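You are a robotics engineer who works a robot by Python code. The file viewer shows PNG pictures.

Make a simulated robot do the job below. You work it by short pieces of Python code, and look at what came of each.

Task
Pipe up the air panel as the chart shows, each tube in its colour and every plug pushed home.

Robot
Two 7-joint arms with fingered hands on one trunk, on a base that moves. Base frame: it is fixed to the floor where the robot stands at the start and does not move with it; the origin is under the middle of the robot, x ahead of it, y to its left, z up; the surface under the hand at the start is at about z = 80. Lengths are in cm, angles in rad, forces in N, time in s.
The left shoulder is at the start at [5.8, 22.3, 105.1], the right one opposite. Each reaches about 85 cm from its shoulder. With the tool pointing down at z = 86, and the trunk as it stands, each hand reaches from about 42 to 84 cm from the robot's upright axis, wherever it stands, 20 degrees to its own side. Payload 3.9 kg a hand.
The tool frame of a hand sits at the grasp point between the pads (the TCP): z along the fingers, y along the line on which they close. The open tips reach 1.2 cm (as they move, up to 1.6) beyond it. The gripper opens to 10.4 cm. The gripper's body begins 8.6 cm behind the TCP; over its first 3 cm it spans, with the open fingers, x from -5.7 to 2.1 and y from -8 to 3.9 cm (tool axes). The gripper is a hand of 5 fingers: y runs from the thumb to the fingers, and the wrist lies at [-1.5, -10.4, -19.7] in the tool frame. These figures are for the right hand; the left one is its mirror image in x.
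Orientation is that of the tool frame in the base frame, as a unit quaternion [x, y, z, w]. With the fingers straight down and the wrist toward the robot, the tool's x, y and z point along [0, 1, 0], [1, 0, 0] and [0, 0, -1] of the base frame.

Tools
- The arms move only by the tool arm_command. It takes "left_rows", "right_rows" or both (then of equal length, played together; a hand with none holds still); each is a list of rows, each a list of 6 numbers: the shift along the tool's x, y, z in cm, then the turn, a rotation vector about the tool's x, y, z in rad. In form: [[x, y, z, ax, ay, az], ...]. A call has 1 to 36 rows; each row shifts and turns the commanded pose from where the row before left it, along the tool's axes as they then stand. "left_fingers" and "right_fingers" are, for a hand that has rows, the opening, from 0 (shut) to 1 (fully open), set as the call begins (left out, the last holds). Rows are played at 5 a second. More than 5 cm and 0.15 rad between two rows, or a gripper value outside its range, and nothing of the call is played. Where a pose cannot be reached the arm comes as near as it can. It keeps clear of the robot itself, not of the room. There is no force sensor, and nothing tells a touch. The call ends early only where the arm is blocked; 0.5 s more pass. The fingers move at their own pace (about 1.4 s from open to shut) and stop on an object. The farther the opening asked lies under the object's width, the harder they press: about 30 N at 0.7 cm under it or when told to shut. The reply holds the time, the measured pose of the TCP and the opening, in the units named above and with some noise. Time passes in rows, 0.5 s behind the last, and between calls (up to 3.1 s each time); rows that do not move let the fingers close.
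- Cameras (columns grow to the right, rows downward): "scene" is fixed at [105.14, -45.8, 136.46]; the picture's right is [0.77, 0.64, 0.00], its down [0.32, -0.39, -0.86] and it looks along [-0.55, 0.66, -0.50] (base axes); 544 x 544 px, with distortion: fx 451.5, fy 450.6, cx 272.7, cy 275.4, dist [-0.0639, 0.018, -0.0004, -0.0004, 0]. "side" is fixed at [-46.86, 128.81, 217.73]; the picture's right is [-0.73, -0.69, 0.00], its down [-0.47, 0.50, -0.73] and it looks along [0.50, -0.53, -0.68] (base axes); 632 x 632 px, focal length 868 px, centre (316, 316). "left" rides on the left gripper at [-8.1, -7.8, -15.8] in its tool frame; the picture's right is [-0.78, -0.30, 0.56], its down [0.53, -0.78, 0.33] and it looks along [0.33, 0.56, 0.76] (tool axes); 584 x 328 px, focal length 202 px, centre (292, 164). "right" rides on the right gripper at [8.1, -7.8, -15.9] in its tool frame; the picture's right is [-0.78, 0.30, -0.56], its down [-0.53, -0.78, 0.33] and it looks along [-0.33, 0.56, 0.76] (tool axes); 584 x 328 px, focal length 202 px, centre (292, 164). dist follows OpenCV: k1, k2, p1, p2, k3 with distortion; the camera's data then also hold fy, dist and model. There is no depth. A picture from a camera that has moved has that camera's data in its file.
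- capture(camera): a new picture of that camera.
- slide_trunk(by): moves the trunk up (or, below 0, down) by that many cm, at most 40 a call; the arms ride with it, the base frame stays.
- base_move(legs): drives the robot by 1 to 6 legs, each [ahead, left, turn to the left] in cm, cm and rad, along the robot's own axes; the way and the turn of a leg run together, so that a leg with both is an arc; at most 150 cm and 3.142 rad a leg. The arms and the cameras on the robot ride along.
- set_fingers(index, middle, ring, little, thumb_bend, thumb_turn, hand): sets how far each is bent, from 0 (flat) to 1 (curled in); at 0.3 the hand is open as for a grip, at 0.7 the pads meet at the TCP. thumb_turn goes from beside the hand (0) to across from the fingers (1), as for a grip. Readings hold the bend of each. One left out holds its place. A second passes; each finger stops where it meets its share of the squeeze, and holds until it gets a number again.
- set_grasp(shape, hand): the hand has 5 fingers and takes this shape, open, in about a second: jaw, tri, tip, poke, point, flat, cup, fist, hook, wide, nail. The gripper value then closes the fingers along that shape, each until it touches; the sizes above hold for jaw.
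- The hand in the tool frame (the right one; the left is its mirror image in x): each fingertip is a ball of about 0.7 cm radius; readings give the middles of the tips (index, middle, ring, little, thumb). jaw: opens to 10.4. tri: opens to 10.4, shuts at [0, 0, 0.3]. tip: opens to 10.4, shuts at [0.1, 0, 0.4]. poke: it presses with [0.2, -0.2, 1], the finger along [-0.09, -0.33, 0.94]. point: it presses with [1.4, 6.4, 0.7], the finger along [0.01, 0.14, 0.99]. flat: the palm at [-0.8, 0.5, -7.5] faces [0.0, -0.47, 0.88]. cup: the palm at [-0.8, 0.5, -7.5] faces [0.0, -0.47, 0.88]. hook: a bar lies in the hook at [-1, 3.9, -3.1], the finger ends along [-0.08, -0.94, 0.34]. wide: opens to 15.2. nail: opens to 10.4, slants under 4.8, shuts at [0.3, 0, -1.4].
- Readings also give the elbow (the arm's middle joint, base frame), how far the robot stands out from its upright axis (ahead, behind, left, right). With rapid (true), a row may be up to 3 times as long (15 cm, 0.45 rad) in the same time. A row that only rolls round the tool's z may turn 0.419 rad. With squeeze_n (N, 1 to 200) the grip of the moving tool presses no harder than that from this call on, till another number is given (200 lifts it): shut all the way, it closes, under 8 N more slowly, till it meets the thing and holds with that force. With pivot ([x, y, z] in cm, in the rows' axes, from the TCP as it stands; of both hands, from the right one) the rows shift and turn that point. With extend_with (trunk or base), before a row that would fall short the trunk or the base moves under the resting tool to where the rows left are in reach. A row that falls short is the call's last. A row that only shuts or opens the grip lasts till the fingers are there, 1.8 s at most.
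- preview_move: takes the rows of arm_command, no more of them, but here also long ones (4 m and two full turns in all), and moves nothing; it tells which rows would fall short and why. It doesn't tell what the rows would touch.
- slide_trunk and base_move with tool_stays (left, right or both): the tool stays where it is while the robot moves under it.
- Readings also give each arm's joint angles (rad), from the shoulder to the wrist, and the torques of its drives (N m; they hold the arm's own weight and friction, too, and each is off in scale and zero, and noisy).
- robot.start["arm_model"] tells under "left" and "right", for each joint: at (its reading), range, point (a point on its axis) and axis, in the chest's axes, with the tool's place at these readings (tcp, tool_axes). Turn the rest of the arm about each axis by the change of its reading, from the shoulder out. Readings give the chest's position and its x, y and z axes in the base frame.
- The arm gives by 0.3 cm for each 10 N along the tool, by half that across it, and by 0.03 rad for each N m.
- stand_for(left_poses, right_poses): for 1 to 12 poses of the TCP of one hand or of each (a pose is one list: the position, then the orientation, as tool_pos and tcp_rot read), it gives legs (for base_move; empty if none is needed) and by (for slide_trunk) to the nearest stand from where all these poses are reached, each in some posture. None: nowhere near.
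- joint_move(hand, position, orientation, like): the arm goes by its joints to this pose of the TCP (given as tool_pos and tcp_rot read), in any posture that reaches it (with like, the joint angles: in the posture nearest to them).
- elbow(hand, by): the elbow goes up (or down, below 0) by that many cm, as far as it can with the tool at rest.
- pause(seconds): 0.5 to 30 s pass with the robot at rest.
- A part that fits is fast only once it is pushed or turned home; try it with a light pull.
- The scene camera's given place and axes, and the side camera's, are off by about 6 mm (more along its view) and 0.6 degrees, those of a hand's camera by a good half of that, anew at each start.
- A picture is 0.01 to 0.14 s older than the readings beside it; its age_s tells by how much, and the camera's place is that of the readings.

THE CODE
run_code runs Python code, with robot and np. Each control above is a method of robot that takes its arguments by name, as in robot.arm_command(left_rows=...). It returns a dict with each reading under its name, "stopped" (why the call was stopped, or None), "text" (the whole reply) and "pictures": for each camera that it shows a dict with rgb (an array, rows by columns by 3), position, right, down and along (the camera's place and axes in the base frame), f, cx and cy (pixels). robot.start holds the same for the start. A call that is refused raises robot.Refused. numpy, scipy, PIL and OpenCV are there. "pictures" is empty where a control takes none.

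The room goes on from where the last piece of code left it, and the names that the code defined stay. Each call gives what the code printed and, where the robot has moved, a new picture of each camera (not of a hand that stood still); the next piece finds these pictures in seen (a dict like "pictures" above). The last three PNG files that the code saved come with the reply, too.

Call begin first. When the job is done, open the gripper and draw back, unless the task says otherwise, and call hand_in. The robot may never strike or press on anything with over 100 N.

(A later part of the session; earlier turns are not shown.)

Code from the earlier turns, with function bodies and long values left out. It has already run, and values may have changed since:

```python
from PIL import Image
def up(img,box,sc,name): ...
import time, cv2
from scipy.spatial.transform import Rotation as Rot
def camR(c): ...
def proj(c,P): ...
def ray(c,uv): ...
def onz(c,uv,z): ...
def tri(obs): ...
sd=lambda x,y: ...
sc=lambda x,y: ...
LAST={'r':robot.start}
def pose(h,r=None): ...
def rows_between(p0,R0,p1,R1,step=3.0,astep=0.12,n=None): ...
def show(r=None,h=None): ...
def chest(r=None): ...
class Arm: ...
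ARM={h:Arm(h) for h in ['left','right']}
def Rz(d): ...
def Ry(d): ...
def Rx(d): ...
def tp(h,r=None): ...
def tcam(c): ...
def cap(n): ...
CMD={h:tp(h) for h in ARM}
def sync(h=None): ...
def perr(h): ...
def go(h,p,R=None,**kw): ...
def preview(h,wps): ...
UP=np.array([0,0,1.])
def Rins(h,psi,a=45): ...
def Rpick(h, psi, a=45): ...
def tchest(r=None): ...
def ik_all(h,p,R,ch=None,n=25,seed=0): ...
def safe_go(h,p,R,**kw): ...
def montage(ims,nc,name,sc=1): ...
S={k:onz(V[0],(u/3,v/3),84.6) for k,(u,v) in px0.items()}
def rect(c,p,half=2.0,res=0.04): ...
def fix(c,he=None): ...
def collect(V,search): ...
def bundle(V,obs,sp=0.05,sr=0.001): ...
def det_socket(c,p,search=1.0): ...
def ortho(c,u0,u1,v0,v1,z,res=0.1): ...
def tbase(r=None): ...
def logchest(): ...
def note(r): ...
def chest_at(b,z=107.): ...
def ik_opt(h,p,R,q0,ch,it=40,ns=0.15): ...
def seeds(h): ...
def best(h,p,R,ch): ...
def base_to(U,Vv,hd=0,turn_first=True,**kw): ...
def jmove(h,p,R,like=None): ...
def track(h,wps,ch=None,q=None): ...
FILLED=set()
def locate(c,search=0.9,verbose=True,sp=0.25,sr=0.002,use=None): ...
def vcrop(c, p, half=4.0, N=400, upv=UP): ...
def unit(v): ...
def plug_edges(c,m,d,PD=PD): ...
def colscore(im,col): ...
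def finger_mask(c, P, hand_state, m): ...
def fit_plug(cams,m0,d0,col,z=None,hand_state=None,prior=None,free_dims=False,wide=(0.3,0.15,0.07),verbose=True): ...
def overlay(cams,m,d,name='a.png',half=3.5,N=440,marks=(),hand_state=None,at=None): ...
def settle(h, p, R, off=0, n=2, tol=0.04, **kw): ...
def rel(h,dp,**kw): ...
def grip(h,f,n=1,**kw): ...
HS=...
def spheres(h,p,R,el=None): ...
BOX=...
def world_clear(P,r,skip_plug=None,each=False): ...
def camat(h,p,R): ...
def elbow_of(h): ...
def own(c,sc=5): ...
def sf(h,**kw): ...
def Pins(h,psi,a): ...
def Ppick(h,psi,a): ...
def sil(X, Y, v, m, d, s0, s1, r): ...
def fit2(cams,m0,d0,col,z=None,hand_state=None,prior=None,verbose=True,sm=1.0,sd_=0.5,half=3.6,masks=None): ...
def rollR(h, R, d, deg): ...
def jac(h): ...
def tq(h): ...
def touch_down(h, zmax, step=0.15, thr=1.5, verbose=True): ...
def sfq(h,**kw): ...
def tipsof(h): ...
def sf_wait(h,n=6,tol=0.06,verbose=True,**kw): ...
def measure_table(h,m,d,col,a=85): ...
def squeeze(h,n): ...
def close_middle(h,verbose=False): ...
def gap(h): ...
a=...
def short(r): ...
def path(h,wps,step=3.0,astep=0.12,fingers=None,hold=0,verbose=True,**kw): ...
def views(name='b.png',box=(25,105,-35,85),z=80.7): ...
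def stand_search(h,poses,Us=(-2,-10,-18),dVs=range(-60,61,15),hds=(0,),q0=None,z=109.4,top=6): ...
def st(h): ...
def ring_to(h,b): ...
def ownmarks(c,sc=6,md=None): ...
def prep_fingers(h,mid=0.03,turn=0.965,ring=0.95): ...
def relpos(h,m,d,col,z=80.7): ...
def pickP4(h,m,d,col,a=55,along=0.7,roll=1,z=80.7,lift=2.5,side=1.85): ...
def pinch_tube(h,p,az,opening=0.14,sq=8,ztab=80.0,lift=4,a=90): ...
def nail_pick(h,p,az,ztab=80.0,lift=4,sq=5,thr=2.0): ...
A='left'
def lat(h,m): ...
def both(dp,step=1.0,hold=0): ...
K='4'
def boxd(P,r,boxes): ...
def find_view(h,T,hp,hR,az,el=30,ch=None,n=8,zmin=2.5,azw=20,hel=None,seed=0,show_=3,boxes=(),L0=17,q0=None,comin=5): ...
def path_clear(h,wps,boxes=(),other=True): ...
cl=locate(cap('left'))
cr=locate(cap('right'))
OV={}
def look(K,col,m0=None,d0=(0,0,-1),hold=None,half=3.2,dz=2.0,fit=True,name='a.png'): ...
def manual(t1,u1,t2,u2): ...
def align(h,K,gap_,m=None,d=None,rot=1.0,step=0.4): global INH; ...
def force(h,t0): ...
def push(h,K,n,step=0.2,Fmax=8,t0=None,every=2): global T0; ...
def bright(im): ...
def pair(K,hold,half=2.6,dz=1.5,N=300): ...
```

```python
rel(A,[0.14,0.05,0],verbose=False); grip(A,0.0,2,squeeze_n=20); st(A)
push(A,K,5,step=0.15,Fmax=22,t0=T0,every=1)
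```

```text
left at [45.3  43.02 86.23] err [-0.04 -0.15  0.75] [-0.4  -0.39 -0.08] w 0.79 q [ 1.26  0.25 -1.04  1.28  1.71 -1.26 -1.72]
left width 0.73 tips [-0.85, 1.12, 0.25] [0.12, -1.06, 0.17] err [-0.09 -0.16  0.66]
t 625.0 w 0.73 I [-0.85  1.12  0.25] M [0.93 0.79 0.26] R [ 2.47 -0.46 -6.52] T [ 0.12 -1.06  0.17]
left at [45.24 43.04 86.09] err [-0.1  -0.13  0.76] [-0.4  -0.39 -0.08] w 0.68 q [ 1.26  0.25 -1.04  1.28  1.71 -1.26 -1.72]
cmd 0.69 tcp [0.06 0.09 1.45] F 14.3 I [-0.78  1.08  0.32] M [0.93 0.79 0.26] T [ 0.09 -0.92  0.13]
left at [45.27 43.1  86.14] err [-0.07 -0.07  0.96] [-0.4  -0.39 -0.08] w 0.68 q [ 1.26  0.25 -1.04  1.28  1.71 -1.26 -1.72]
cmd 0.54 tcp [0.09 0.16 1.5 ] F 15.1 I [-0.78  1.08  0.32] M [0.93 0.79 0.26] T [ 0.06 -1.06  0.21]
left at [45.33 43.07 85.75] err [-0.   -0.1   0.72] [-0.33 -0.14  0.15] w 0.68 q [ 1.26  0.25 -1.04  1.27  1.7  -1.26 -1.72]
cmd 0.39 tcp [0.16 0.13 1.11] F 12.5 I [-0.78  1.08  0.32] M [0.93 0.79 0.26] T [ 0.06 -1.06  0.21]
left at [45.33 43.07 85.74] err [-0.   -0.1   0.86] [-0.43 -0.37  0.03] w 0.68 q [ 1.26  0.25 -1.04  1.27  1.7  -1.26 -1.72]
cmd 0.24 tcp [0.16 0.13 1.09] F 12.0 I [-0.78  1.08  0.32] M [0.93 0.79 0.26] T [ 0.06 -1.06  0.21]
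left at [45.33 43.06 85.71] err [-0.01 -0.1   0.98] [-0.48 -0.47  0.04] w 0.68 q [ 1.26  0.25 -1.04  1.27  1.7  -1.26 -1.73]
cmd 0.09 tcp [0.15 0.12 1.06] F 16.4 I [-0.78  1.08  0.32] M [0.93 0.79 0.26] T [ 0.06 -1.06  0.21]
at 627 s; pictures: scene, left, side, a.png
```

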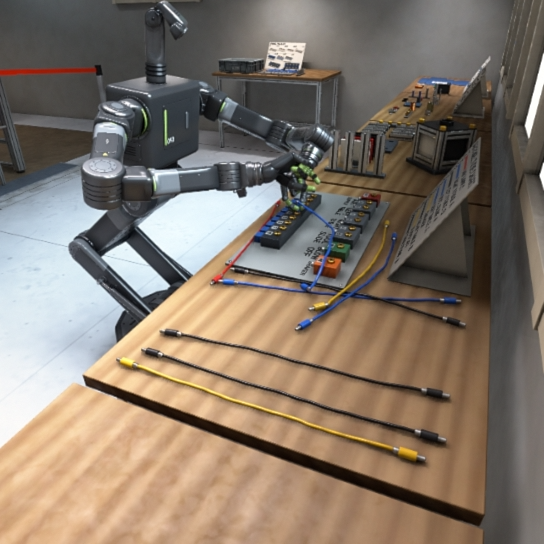

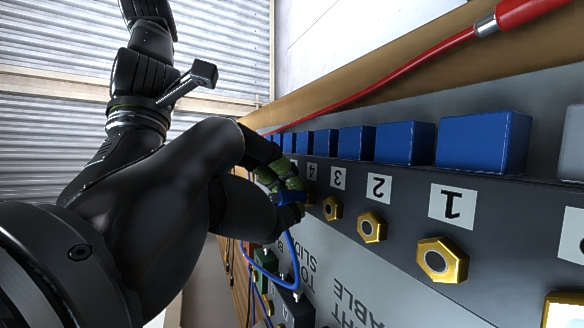

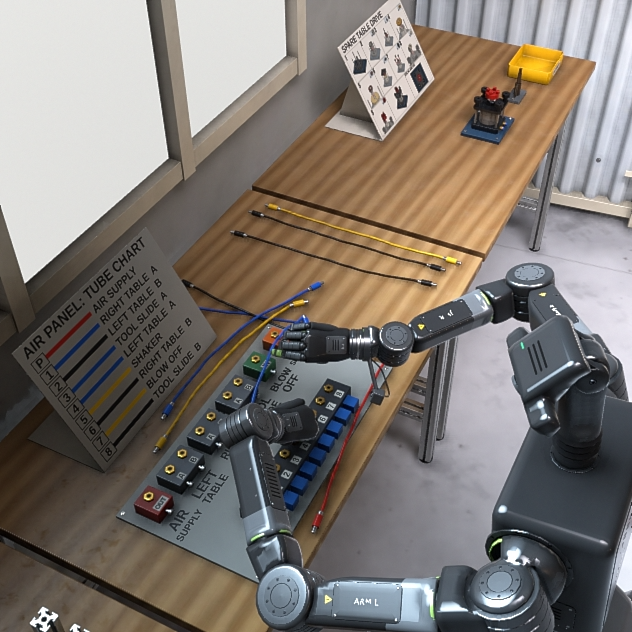

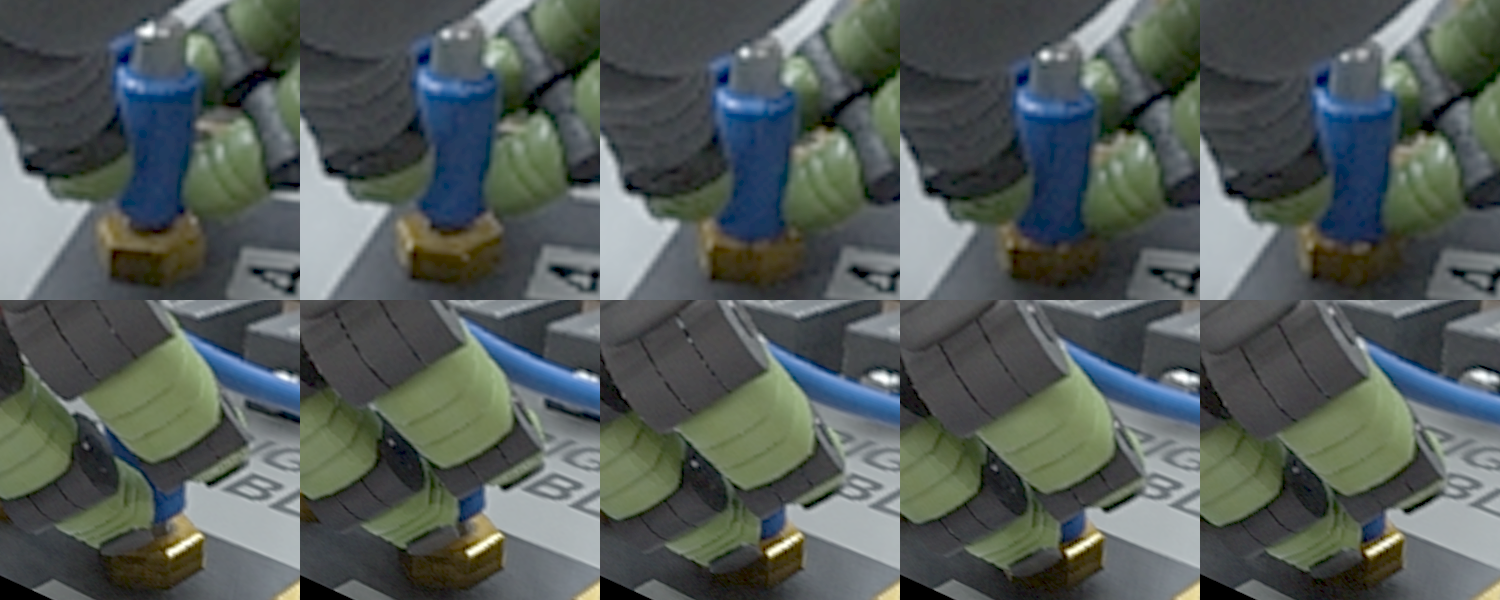

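```python
ims=[]
rel(A,[0,0,0.85],step=0.3,verbose=False); print('F',force(A,T0),tp(A)[0]-S[K]); ims.append(np.vstack(pair(K,A)))
rel(A,[0,0,0.4],step=0.2,verbose=False); print('F',force(A,T0),tp(A)[0]-S[K]); ims.append(np.vstack(pair(K,A)))
rel(A,[0,0,-0.2],step=0.2,verbose=False)
grip(A,0.24,4); ims.append(np.vstack(pair(K,A)))
R=CMD[A][1]; rel(A,-R[:,2]*4,step=1,verbose=False); rel(A,-R[:,2]*4+[0,0,2],step=1.5,verbose=False); ims.append(np.vstack(pair(K,A,3.2,2)))
FILLED.add(K); montage(ims,4,'a.png')
c=locate(cap('right')); c2=locate(cap('left')); m,d=fit2([c,c2],S[K]+[0,0,1.3],[0,0,-1],'blue',sd_=0.05); print(m-S[K]); overlay([c,c2],m,d,name='b.png')
```

```text
F 5.370211879747939 [0.18 0.09 1.16]
F 0.6761252654454528 [0.18 0.11 1.2 ]
left width 2.66 tips [-0.91, 1.84, 0.39] [-0.01, -1.95, 0.27] err [-0.03 -0.06 -0.01]
right locate n 6 rms 0.12 true-read at tcp [-0.09  0.02  0.16] rot [ 0.09 -0.16  0.05]
left locate n 10 rms 0.07 true-read at tcp [0.   0.07 0.13] rot [ 0.08  0.11 -0.15]
plug m [45.13 42.96 86.01] d [0.019, -0.005, -1.0] az -14.9 rms 0.211
[-0.05  0.02  1.36]
at 634 s; pictures: scene, left, side, a.png, b.png
```

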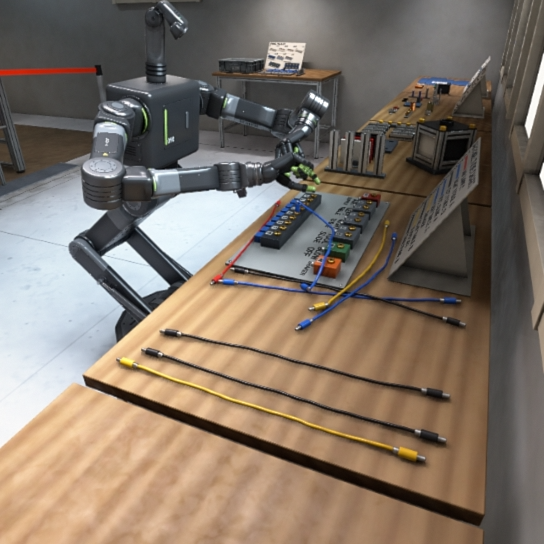

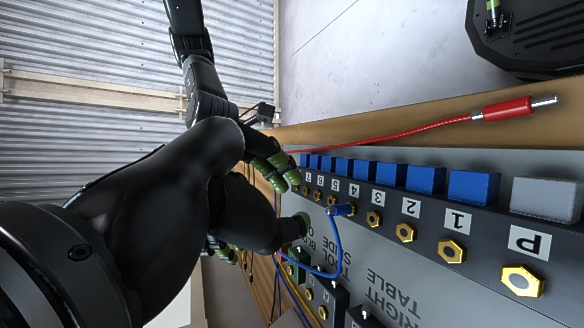

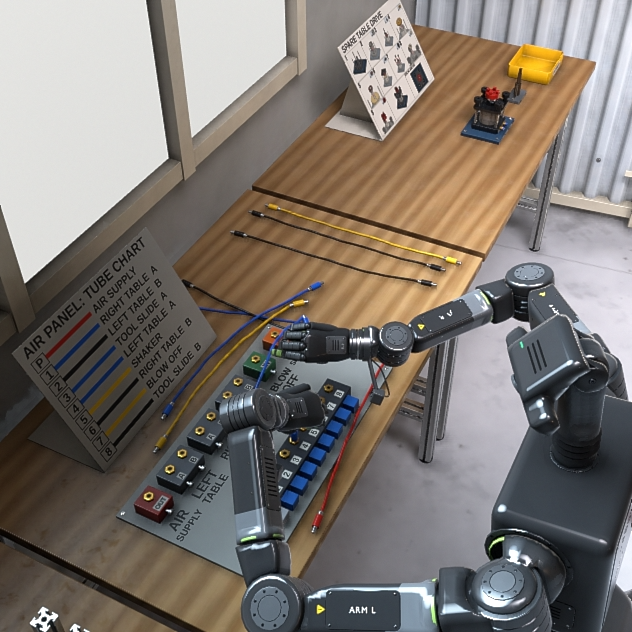

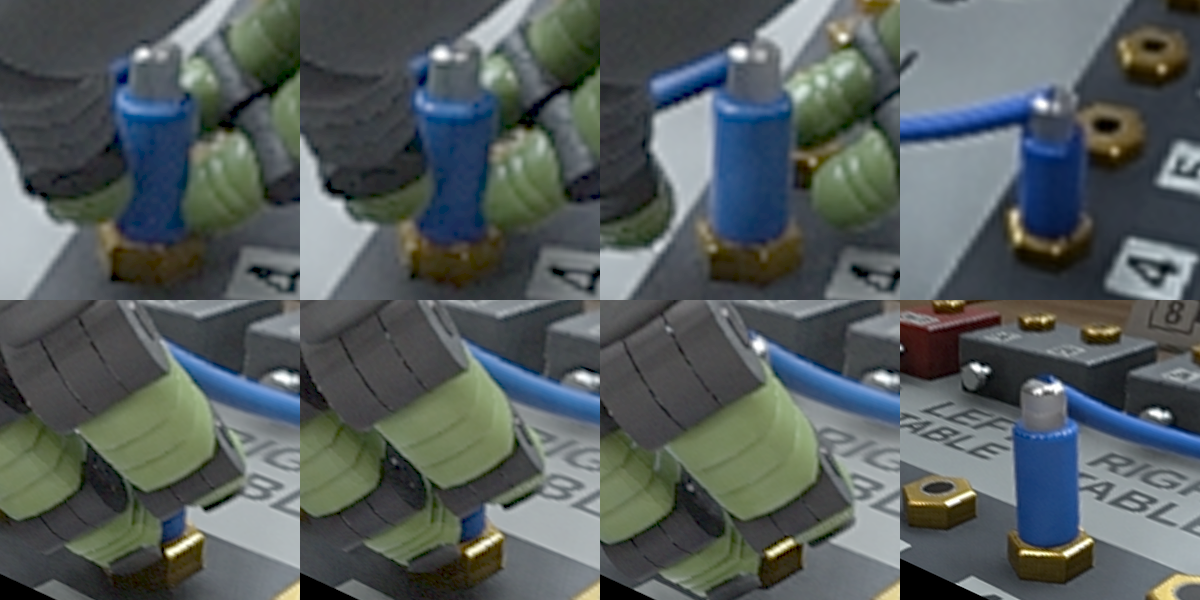

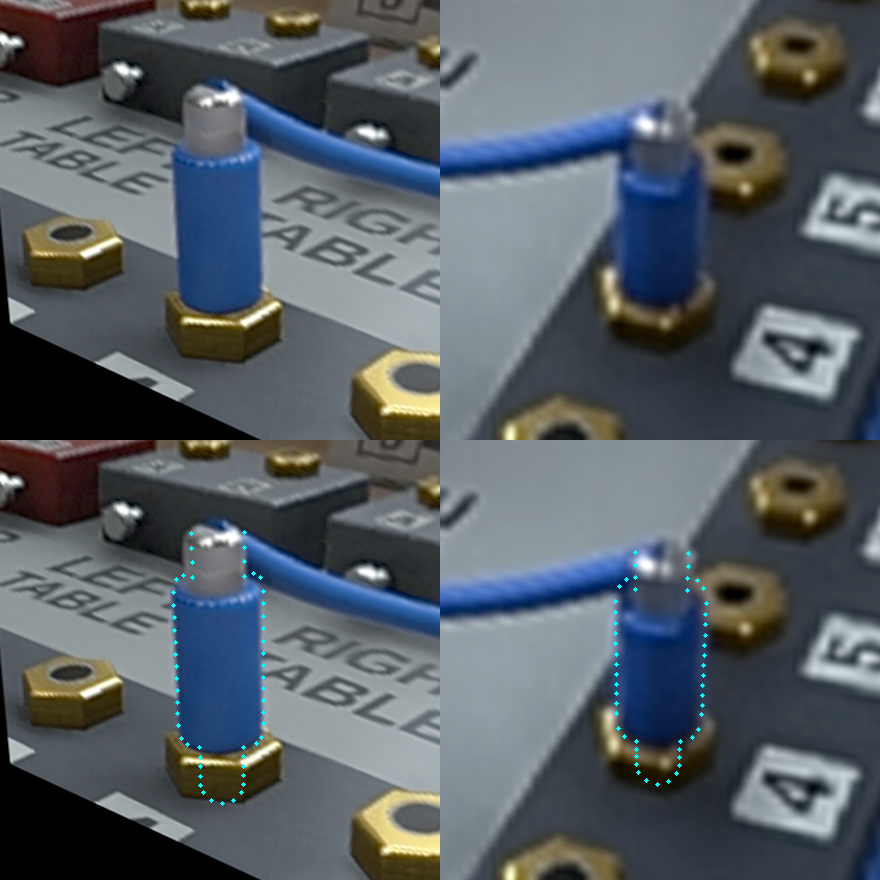

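```python
import inspect
names=[k for k,v in globals().items() if callable(v) and getattr(v,'__module__',None) in ('__main__',None,__name__) and not k.startswith('_')]
views()
```

```text
up (img, box, sc, name)
camR (c)
proj (c, P)
ray (c, uv)
onz (c, uv, z)
tri (obs)
sd (x, y)
sc (x, y)
note (r)
pose (h, r=None)
rows_between (p0, R0, p1, R1, step=3.0, astep=0.12, n=None)
show (r=None, h=None)
chest (r=None)
Arm (h)
Rz (d)
Ry (d)
Rx (d)
tp (h, r=None)
tcam (c)
cap (n)
sync (h=None)
perr (h)
path (h, wps, step=3.0, astep=0.12, fingers=None, hold=0, verbose=True, **kw)
go (h, p, R=None, **kw)
preview (h, wps)
Rins (h, psi, a=45)
Rpick (h, psi, a=45)
tchest (r=None)
ik_all (h, p, R, ch=None, n=25, seed=0)
safe_go (h, p, R, **kw)
montage (ims, nc, name, sc=1)
rect (c, p, half=2.0, res=0.04)
det_socket (c, p, search=1.0)
fix (c, he=None)
collect (V, search)
bundle (V, obs, sp=0.05, sr=0.001)
ortho (c, u0, u1, v0, v1, z, res=0.1)
tbase (r=None)
logchest ()
chest_at (b, z=107.0)
ik_opt (h, p, R, q0, ch, it=40, ns=0.15)
seeds (h)
best (h, p, R, ch)
base_to (U, Vv, hd=0, turn_first=True, **kw)
jmove (h, p, R, like=None)
track (h, wps, ch=None, q=None)
locate (c, search=0.9, verbose=True, sp=0.25, sr=0.002, use=None)
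vcrop (c, p, half=4.0, N=400, upv=array([0., 0., 1.]))
unit (v)
plug_edges (c, m, d, PD={'rs': 0.7, 'hl': 1.3, 'rt': 0.36, 'lt': 1.3, 'rf': 0.4, 'lf': 0.9})
colscore (im, col)
finger_mask (c, P, hand_state, m)
fit_plug (cams, m0, d0, col, z=None, hand_state=None, prior=None, free_dims=False, wide=(0.3, 0.15, 0.07), verbose=True)
overlay (cams, m, d, name='a.png', half=3.5, N=440, marks=(), hand_state=None, at=None)
settle (h, p, R, off=0, n=2, tol=0.04, **kw)
rel (h, dp, **kw)
grip (h, f, n=1, **kw)
spheres (h, p, R, el=None)
world_clear (P, r, skip_plug=None, each=False)
camat (h, p, R)
elbow_of (h)
find_view (h, T, hp, hR, az, el=30, ch=None, n=8, zmin=2.5, azw=20, hel=None, seed=0, show_=3, boxes=(), L0=17, q0=None, comin=5)
own (c, sc=5)
sf (h, **kw)
Pins (h, psi, a)
Ppick (h, psi, a)
sil (X, Y, v, m, d, s0, s1, r)
fit2 (cams, m0, d0, col, z=None, hand_state=None, prior=None, verbose=True, sm=1.0, sd_=0.5, half=3.6, masks=None)
rollR (h, R, d, deg)
jac (h)
tq (h)
touch_down (h, zmax, step=0.15, thr=1.5, verbose=True)
st (h)
sfq (h, **kw)
tipsof (h)
sf_wait (h, n=6, tol=0.06, verbose=True, **kw)
measure_table (h, m, d, col, a=85)
squeeze (h, n)
prep_fingers (h, mid=0.03, turn=0.965, ring=0.95)
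close_middle (h, verbose=False)
gap (h)
pickP4 (h, m, d, col, a=55, along=0.7, roll=1, z=80.7, lift=2.5, side=1.85)
short (r)
views (name='b.png', box=(25, 105, -35, 85), z=80.7)
stand_search (h, poses, Us=(-2, -10, -18), dVs=range(-60, 61, 15), hds=(0,), q0=None, z=109.4, top=6)
ring_to (h, b)
ownmarks (c, sc=6, md=None)
relpos (h, m, d, col, z=80.7)
pinch_tube (h, p, az, opening=0.14, sq=8, ztab=80.0, lift=4, a=90)
lat (h, m)
both (dp, step=1.0, hold=0)
boxd (P, r, boxes)
path_clear (h, wps, boxes=(), other=True)
look (K, col, m0=None, d0=(0, 0, -1), hold=None, half=3.2, dz=2.0, fit=True, name='a.png')
manual (t1, u1, t2, u2)
align (h, K, gap_, m=None, d=None, rot=1.0, step=0.4)
force (h, t0)
pair (K, hold, half=2.6, dz=1.5, N=300)
push (h, K, n, step=0.2, Fmax=8, t0=None, every=2)
bright (im)
at 634 s; pictures: b.png
```

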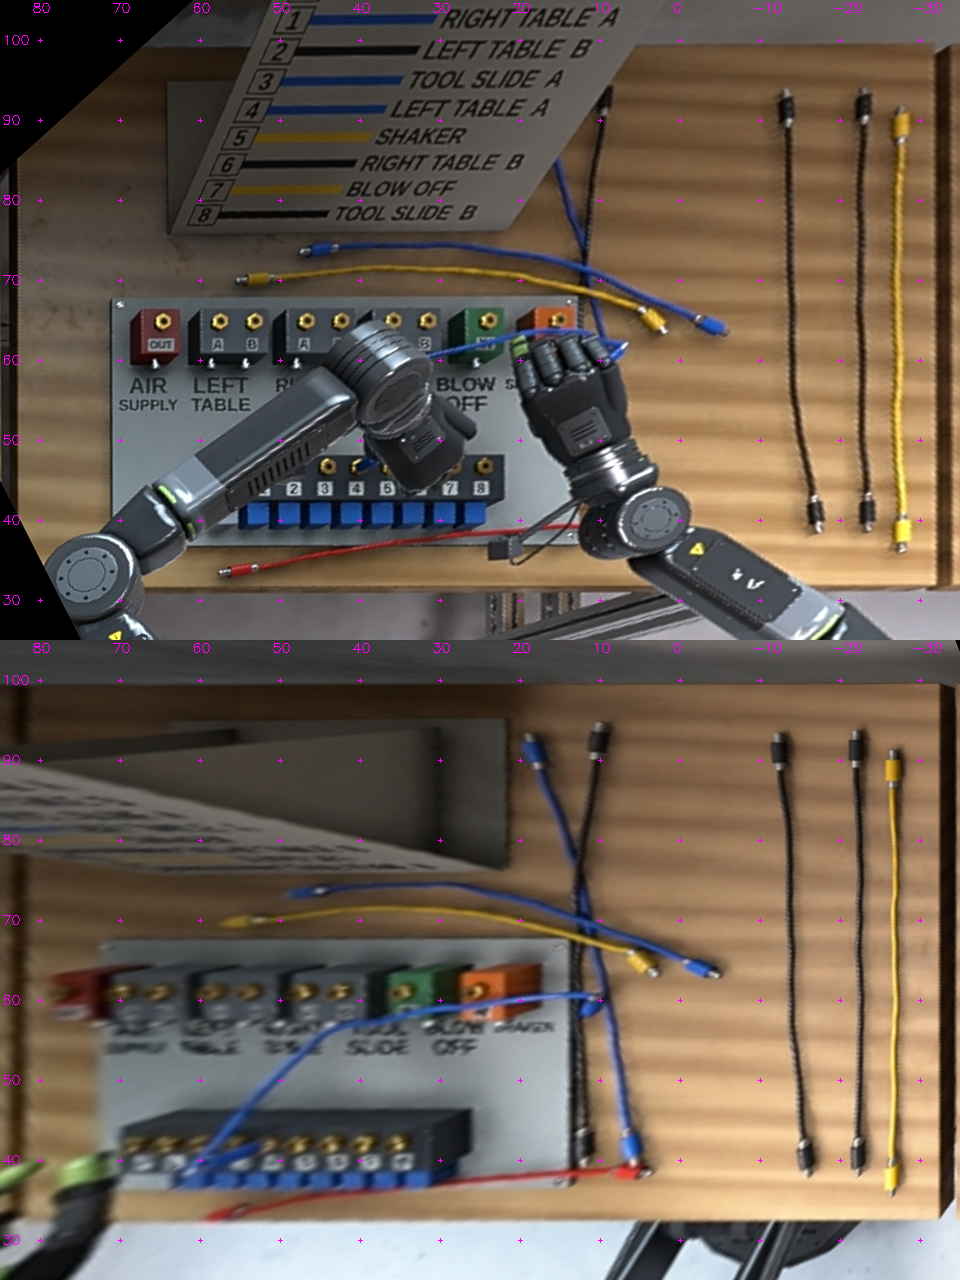

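```python
cs={n:cap(n) for n in ['scene','side','left','right']}
montage([cs['scene']['rgb'],cs['side']['rgb'],cs['left']['rgb'],cs['right']['rgb']],2,'a.png')
print(HS); print(BOX); print({k:v for k,v in LAST['r'].items() if k not in('text','pictures')})
for h_ in ['left','right']: print(ARM[h_].rng.T)
```

```text
[[  0.     1.4    0.35   0.8 ]
 [  0.    -1.5    0.3    0.9 ]
 [  0.2    2.1   -1.2    0.8 ]
 [  0.4    3.3   -3.2    1.  ]
 [  0.6    2.9   -5.5    1.1 ]
 [  0.8    2.5   -8.     1.5 ]
 [  0.    -2.6   -2.     1.1 ]
 [  0.    -3.2   -4.5    1.4 ]
 [  0.    -4.    -7.5    2.3 ]
 [ -1.1    3.    -2.4    1.  ]
 [ -2.9    3.    -2.7    1.  ]
 [ -4.6    2.8   -4.     1.  ]
 [ -1.     0.8   -3.3    0.9 ]
 [ -2.7    0.8   -3.8    0.9 ]
 [ -4.     0.7   -4.8    0.9 ]
 [ -2.5    0.    -5.8    1.6 ]
 [ -4.     2.    -7.5    1.8 ]
 [ -1.5    0.    -9.     3.8 ]
 [ -1.5   -3.5  -11.5    3.8 ]
 [ -1.5   -6.5  -14.5    4.  ]
 [ -1.5  -10.4  -19.7    5.5 ]
 [  8.6   -8.5  -17.     2.8 ]
 [  4.    -8.5  -17.     2.  ]]
[(31.5, 100, -120, 200, 70, 80), (37, 67.7, 13, 71, 80, 80.5), (41, 47.2, 25, 61, 80, 84.7), (37.8, 41, 26, 60, 80, 83.2), (59, 65, 16, 69.5, 80, 84.7), (99, 120, -200, 200, 0, 300), (40, 70, 92, 120, 80, 100)]
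{'stopped': None, 't': 634.0, 'left_tool_pos': [27.46, 56.45, 94.54], 'left_tcp_rot': [0.93, -0.235, 0.27, 0.079], 'left_width': 2.63, 'left_shape': 'tri', 'left_bend': [0.61, 0.61, 0.95, 0.96, 0.6, 1.0], 'left_fingertips': [[-0.91, 1.84, 0.39], [0.82, 2.0, 0.27], [2.52, -0.75, -5.46], [3.58, -0.86, -6.25], [-0.01, -1.95, 0.27]], 'left_joint angles': [1.353, 0.37, -0.977, 1.496, 1.775, -1.353, -1.529], 'left_joint torques': [16.76, -0.58, 6.69, 1.88, 0.61, 0.57, -0.03], 'left_elbow': [1.03, 86.51, 99.99], 'right_tool_pos': [41.36, 47.46, 96.75], 'right_tcp_rot': [0.158, 0.818, 0.27, 0.482], 'right_width': 0.76, 'right_shape': 'tip', 'right_bend': [0.65, 0.93, 0.95, 0.96, 0.67, 1.0], 'right_fingertips': [[0.05, 1.13, 0.44], [-0.91, -0.47, -4.74], [-2.45, -0.73, -5.42], [-3.69, -0.82, -6.22], [-0.01, -1.34, 0.33]], 'right_joint angles': [1.312, 1.0, -1.422, 1.944, -0.538, -0.442, 1.087], 'right_joint torques': [13.26, 2.04, 7.49, 1.25, -0.34, -0.34, 0.02], 'right_elbow': [12.44, 4.85, 102.53], "left joints allow a turn about the tool's z of": [2.094, -2.967], 'trunk travel left (down, up)': [-21.3, 17.9], 'robot x, y, heading': [-22.34, 45.65, 0.282], 'stands out': [63.6, 40.9, 40.4, 55.9], 'chest position': [-22.04, 45.9, 109.82], 'chest axes': [[0.9549, 0.2734, -0.1159], [-0.2751, 0.9614, 0.0009], [0.1117, 0.031, 0.9933]]}
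[[-1.15 -0.4  -2.57  0.03 -2.86 -2.01 -3.  ]
 [ 2.97  2.57  2.57  2.51  2.86  2.01  3.  ]]
[[-1.15 -0.4  -2.57  0.03 -2.86 -2.01 -3.  ]
 [ 2.97  2.57  2.57  2.51  2.86  2.01  3.  ]]
at 634 s; pictures: a.png
```

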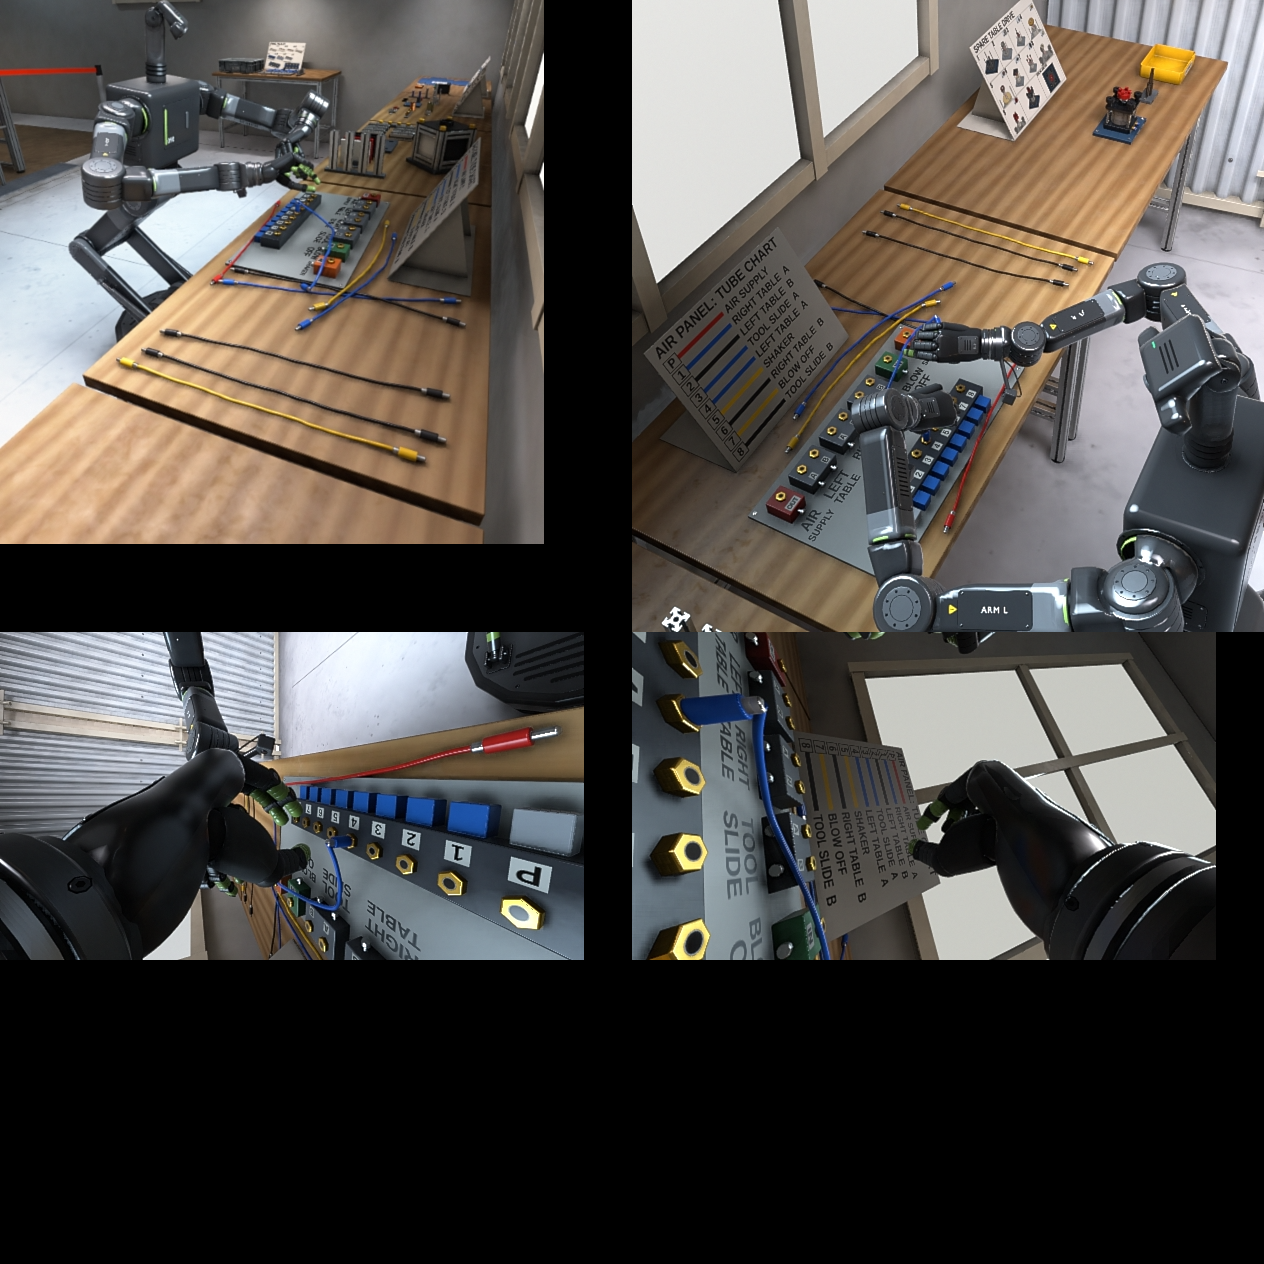

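```python
print(CMD['left'][0],CMD['right'][0],tbase())
wl=[(CMD['left'][0]+[0,4,10],CMD['left'][1]),([44,66,108],Ppick('left',170,90)),([44,70,108],Ppick('left',-140,90)),([44,72,108],Ppick('left',-90,90))]
path_clear('left',wl)
wr=[(CMD['right'][0]+[-3,-6,8],CMD['right'][1]),([46,24,108],Ppick('right',90,90))]
path_clear('right',wr)
```

```text
[42.42 46.33 94.52] [52.96 33.57 96.89] [-8.55 50.1  -0.  ]
  to [ 42.42  50.33 104.52] joint margin/world/other/boxes [ 0.68 11.04  8.74  9.  ] q [ 1.7   0.5  -1.19  1.45  2.13 -1.33 -1.56]
  to [ 44.  66. 108.] joint margin/world/other/boxes [ 0.39 13.51 15.27  9.  ] q [ 1.96  0.63 -1.44  1.17  2.26 -1.62 -1.05]
  to [ 44.  70. 108.] joint margin/world/other/boxes [ 0.49 18.72 27.33  9.  ] q [ 1.98  0.9  -1.41  1.6   1.85 -1.31 -0.11]
  to [ 44.  72. 108.] joint margin/world/other/boxes [ 0.57 18.52 31.51  9.  ] q [ 2.16  0.9  -1.6   1.82  1.42 -1.44  0.94]
  to [ 49.96  27.57 104.89] joint margin/world/other/boxes [ 0.45 12.05  9.21  9.  ] q [ 1.57  1.24 -1.5   2.06 -0.23 -0.3   0.97]
  to [ 46.  24. 108.] joint margin/world/other/boxes [ 0.39 18.77 14.47  9.  ] q [ 2.11  0.92 -1.56  1.71  1.41 -1.42  0.79]
at 634 s; pictures: none, as the robot has not moved
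```

```python
path('right',wr); path('left',wl)
note(robot.set_grasp(shape='nail',hand='left')); grip('left',0.16,8,squeeze_n=5); st('left')
base_to(-8.6,-2)
go('left',[54,20,100],Ppick('left',-90,90))
cl=locate(cap('left')); 
a=ortho(cl,42,72,0,45,83,res=0.05); Image.fromarray(a).save('a.png')
cs={n:fix(cap(n)) for n in ['scene','side']}; cs['left']=cl
montage([bright(vcrop(c,[57,14,83],10,420)['rgb']) for c in cs.values()],3,'b.png')
```

```text
right at [ 45.99  24.17 107.79] err [-0.01  0.17 -0.21] [ 0.25  0.05 -0.29] w 0.76 q [ 2.2   0.92 -1.7   1.71  1.46 -1.35  0.81]
left at [ 44.06  72.02 107.93] err [ 0.06  0.02 -0.07] [-0.14 -0.39  0.13] w 2.63 q [ 1.88  0.86 -1.2   1.82  1.28 -1.65  0.9 ]
left width 1.69 tips [-0.33, 1.54, -1.25] [-0.15, -1.71, -1.51] err [ 0.08  0.01 -0.09]
t 649.0 w 1.69 I [-0.33  1.54 -1.25] M [ 0.87 -0.43 -4.74] R [ 2.52 -0.75 -5.46] T [-0.15 -1.71 -1.51]
base [-9.37 -2.27] -0.7
left at [53.84 20.05 99.93] err [-0.16  0.05 -0.07] [0.02 0.16 0.13] w 1.7 q [ 1.72  0.73 -1.26  1.49  1.12 -1.42  0.74]
Traceback (most recent call last):
  File "code81", line 5, in <module>
    cl=locate(cap('left'));
  File "code20", line 6, in locate
    cc=fix(c,HE[c['name']]+np.r_[d,0]); ob=[(k,det_socket(cc,S[k],se)) for k in (use or names) if k not in FILLED]; ob=[(k,o) for k,o in ob if o]
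                                                             ~^^^
KeyError: 'up'
at 654 s; pictures: scene, right, left, side
```

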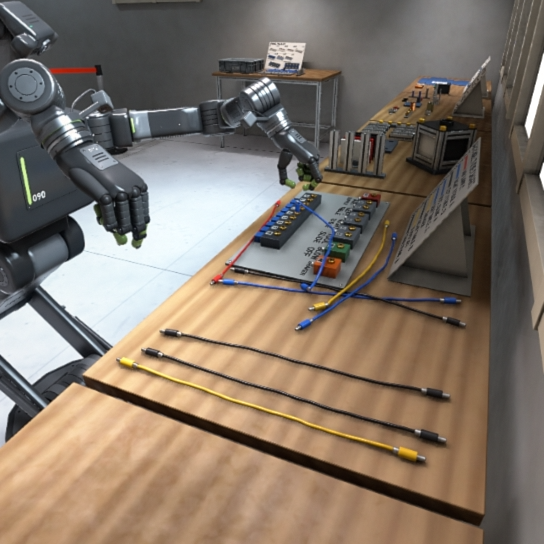

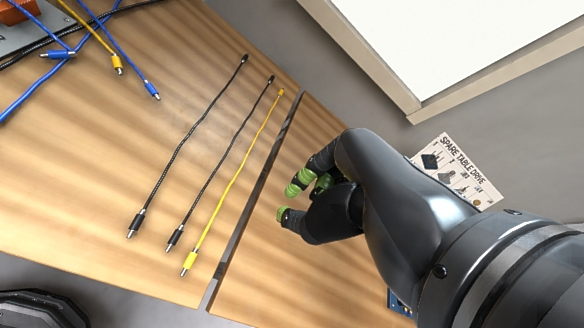

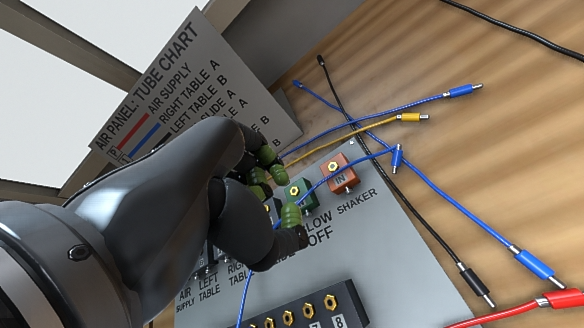

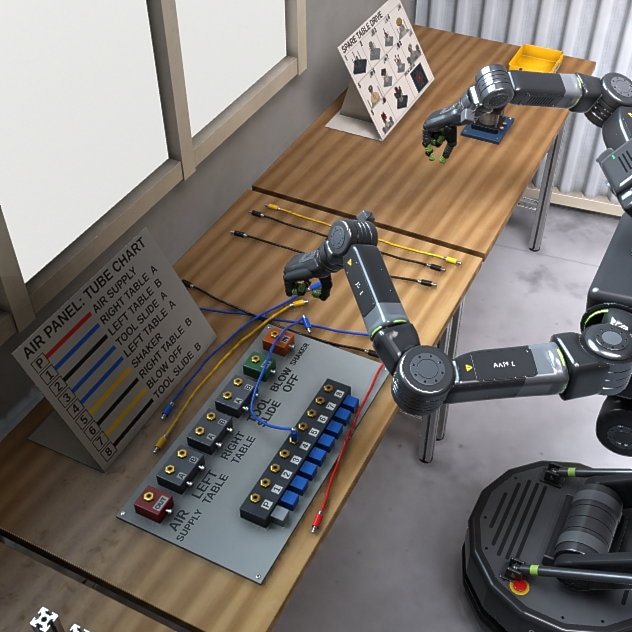

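```python
names=list(S)
cl=locate(cap('left')); cr=locate(cap('right'))
cs=[cl,cr,fix(cap('side')),fix(cap('scene'))]
VS=[vcrop(c,[57,13,83],7,480) for c in cs]
montage([bright(v['rgb']) for v in VS],2,'a.png')
```

```text
left locate n 4 rms 0.03 true-read at tcp [-0.11  0.16 -0.03] rot [ 0.02 -0.    0.  ]
right locate n 0 rms 0 true-read at tcp [ 0. -0.  0.] rot [0. 0. 0.]
at 654 s; pictures: a.png
```

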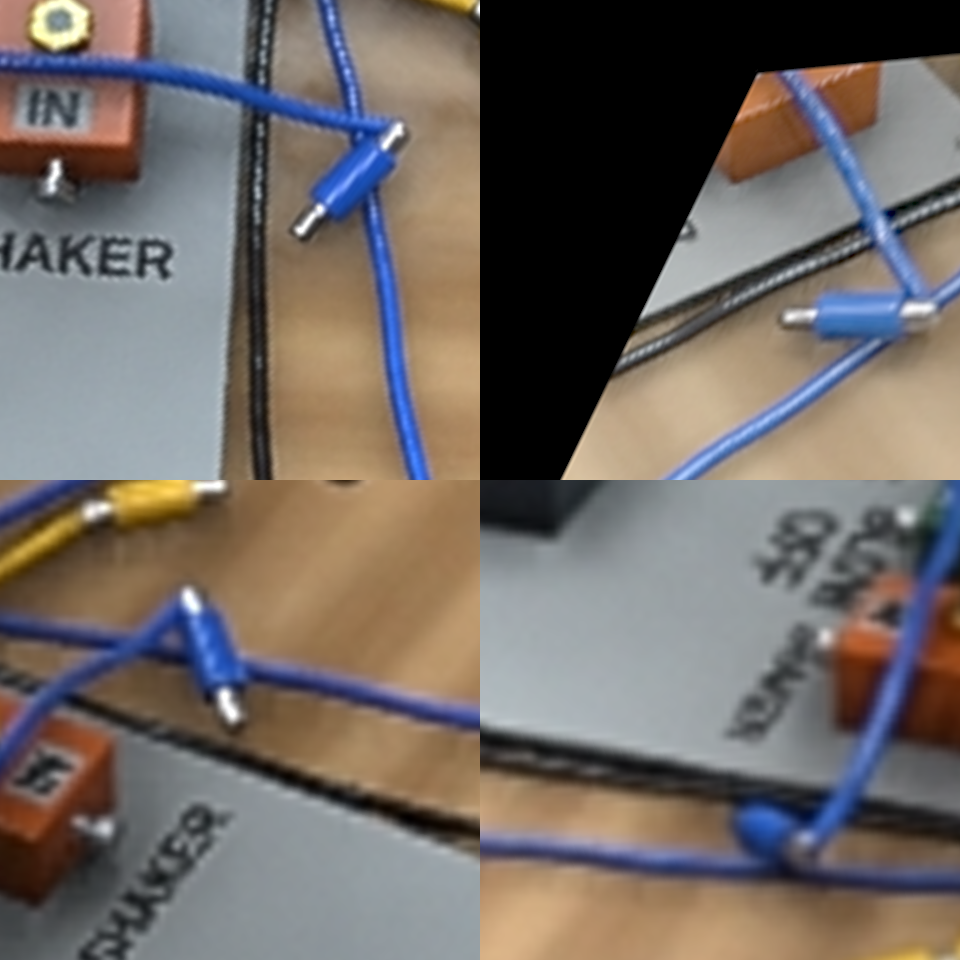

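```python
def rayplane(v0,uv,v1,a_,b_):
    n=np.cross(ray(v1,a_),ray(v1,b_)); d=ray(v0,uv); t=n@(v1['position']-v0['position'])/(n@d); return v0['position']+t*d
fe,e=tri([(VS[0],(398,130)),(VS[1],(450,314)),(VS[2],(188,117))]); print('ferrule',fe,e)
ti,e=tri([(VS[0],(300,232)),(VS[1],(305,316)),(VS[2],(232,240))]); print('tip',ti,e,np.linalg.norm(fe-ti))
for uv in [(340,123),(290,110),(240,93),(190,79)]:
    print(rayplane(VS[0],uv,VS[1],(432,285),(372,175)), rayplane(VS[0],uv,VS[2],(170,135),(60,205)), rayplane(VS[0],uv,VS[3],(345,355),(415,220)))
```

```text
ferrule [61.24  8.25 82.04] [array([ 2.7, -0.7]), array([ 0.4, -2.5]), array([1., 3.])]
tip [58.17 11.16 80.82] [array([ 1. , -1.6]), array([ 0.5, -1.5]), array([2.3, 2.2])] 4.403000506505033
[62.92  9.91 78.61] [60.77 10.22 83.29] [61.35 10.14 82.03]
[63.11 11.65 79.04] [60.87 11.75 83.79] [61.47 11.72 82.52]
[62.23 13.31 81.96] [61.27 13.25 83.92] [61.65 13.27 83.15]
[62.16 14.84 82.89] [61.45 14.73 84.32] [61.78 14.78 83.65]
at 654 s; pictures: none, as the robot has not moved
```

```python
B='left';A='right'
def tipmid(h):
    t=tipsof(h); return (t[0]+t[4])/2
def goto_tips(h,p,R,**kw):
    return go(h,np.array(p,float)-R@tipmid(h),R,**kw)
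Rb=Ppick('left',-92,90); P=np.array([61.35,12.0,83.05])
print(preview('left',[(P-Rb@tipmid('left'),Rb)]).get('text','')[:300])
goto_tips('left',P+[0,0,6],Rb); c1=locate(cap('left'))
goto_tips('left',P+[0,0,2.0],Rb,step=1.5); c2=locate(cap('left'))
def markcrop(c,at,half,N,pts):
    v=vcrop(c,at,half,N); im=bright(v['rgb']).copy()
    for q in pts:
        u=proj(v,q)[0]; cv2.drawMarker(im,(int(u[0]),int(u[1])),(255,0,255),cv2.MARKER_CROSS,11,1)
    return v,im
VS,ims=zip(*[markcrop(c,P,5,480,[P,fe]) for c in (c1,c2,fix(cap('scene')),fix(cap('side')))])
montage(ims,2,'a.png')
```

```text
every row is in reach
left fingertips at the last pose, as now bent (base frame): [[57.1, 29.2, 82.9], [54.8, 29.8, 86.3], [54.2, 31.3, 87.1], [53.8, 32.4, 87.8], [53.9, 28.4, 83.1]]
left at [61.41 12.25 87.57] err [-0.03  0.02 -0.1 ] [0.35 0.11 0.32] w 1.7 q [ 1.57  0.43 -1.36  1.12  0.99 -1.16  0.72]
left locate n 0 rms 0 true-read at tcp [ 0. -0.  0.] rot [0. 0. 0.]
left at [61.35 12.28 83.78] err [-0.1   0.05  0.11] [ 0.32 -0.05  0.32] w 1.7 q [ 1.51  0.42 -1.39  1.09  0.95 -1.08  0.74]
left locate n 0 rms 0 true-read at tcp [0. 0. 0.] rot [0. 0. 0.]
at 657 s; pictures: scene, left, side, a.png
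```

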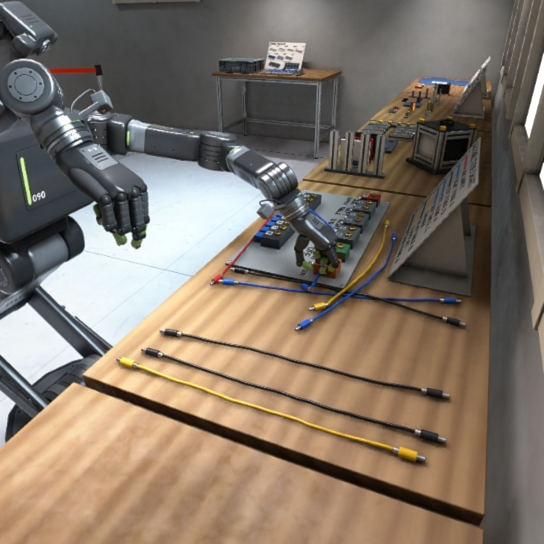

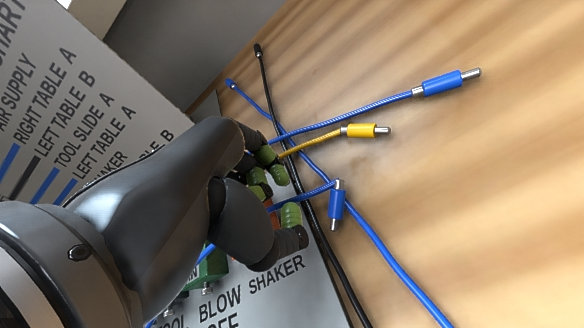

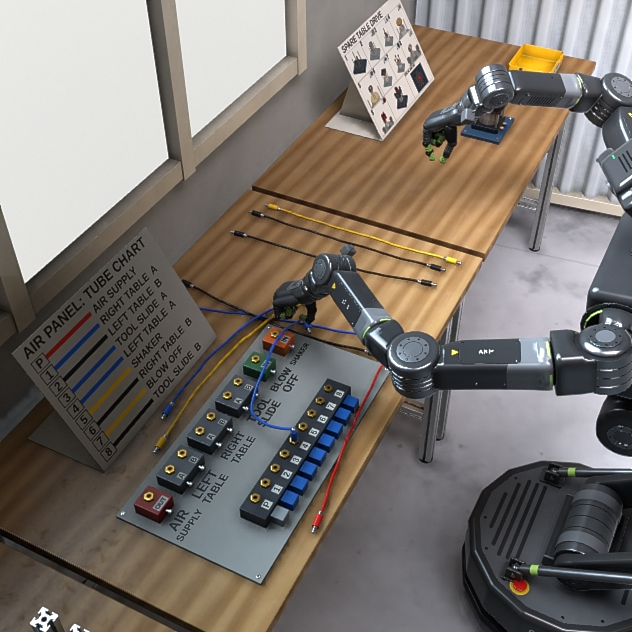

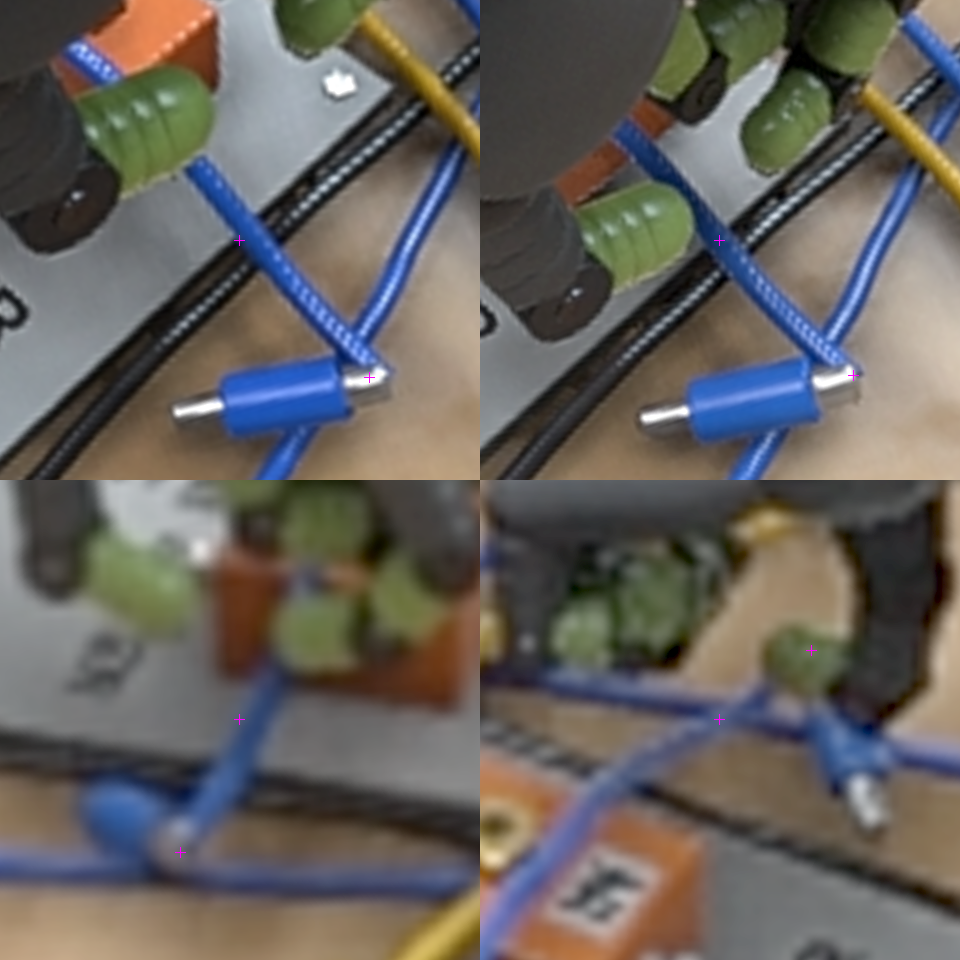

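```python
P=P+[0.2,0,-0.15]
goto_tips('left',P,Rb,step=0.8); seq=[fix(cap('left'))]
grip('left',0.0,1,squeeze_n=6); st('left'); seq.append(fix(cap('left')))
rel('left',[0,0,10],step=0.8,hold=5); st('left'); seq.append(fix(cap('left')))
p,R=tp('left')
montage([bright(vcrop(c,c['tool'][0]+[0,-1.5,0],6,420)['rgb']) for c in seq]+[bright(vcrop(fix(cap(n)),p+[0,-2,-1],8,420)['rgb']) for n in ['scene','side','right']],3,'a.png')
```

```text
left at [61.54 12.3  81.51] err [-0.1   0.06 -0.01] [0.25 0.04 0.32] w 1.7 q [ 1.47  0.4  -1.39  1.06  0.93 -1.04  0.74]
left width 0.0 tips [-0.38, 0.48, -1.2] [-0.25, -0.99, -1.42] err [-0.04  0.06  0.01]
t 659.0 w 0.0 I [-0.38  0.48 -1.2 ] M [ 0.87 -0.43 -4.74] R [ 2.48 -0.68 -5.61] T [-0.25 -0.99 -1.42]
left at [61.69 12.19 91.44] err [ 0.04 -0.04 -0.08] [ 0.32 -0.05  0.32] w 0.0 q [ 1.62  0.41 -1.34  1.09  1.02 -1.21  0.69]
t 663.0 w 0.0 I [-0.4   0.45 -1.37] M [ 0.81 -0.19 -5.92] R [ 2.47 -0.48 -6.67] T [-0.23 -0.96 -1.55]
at 664 s; pictures: scene, left, side, a.png
```

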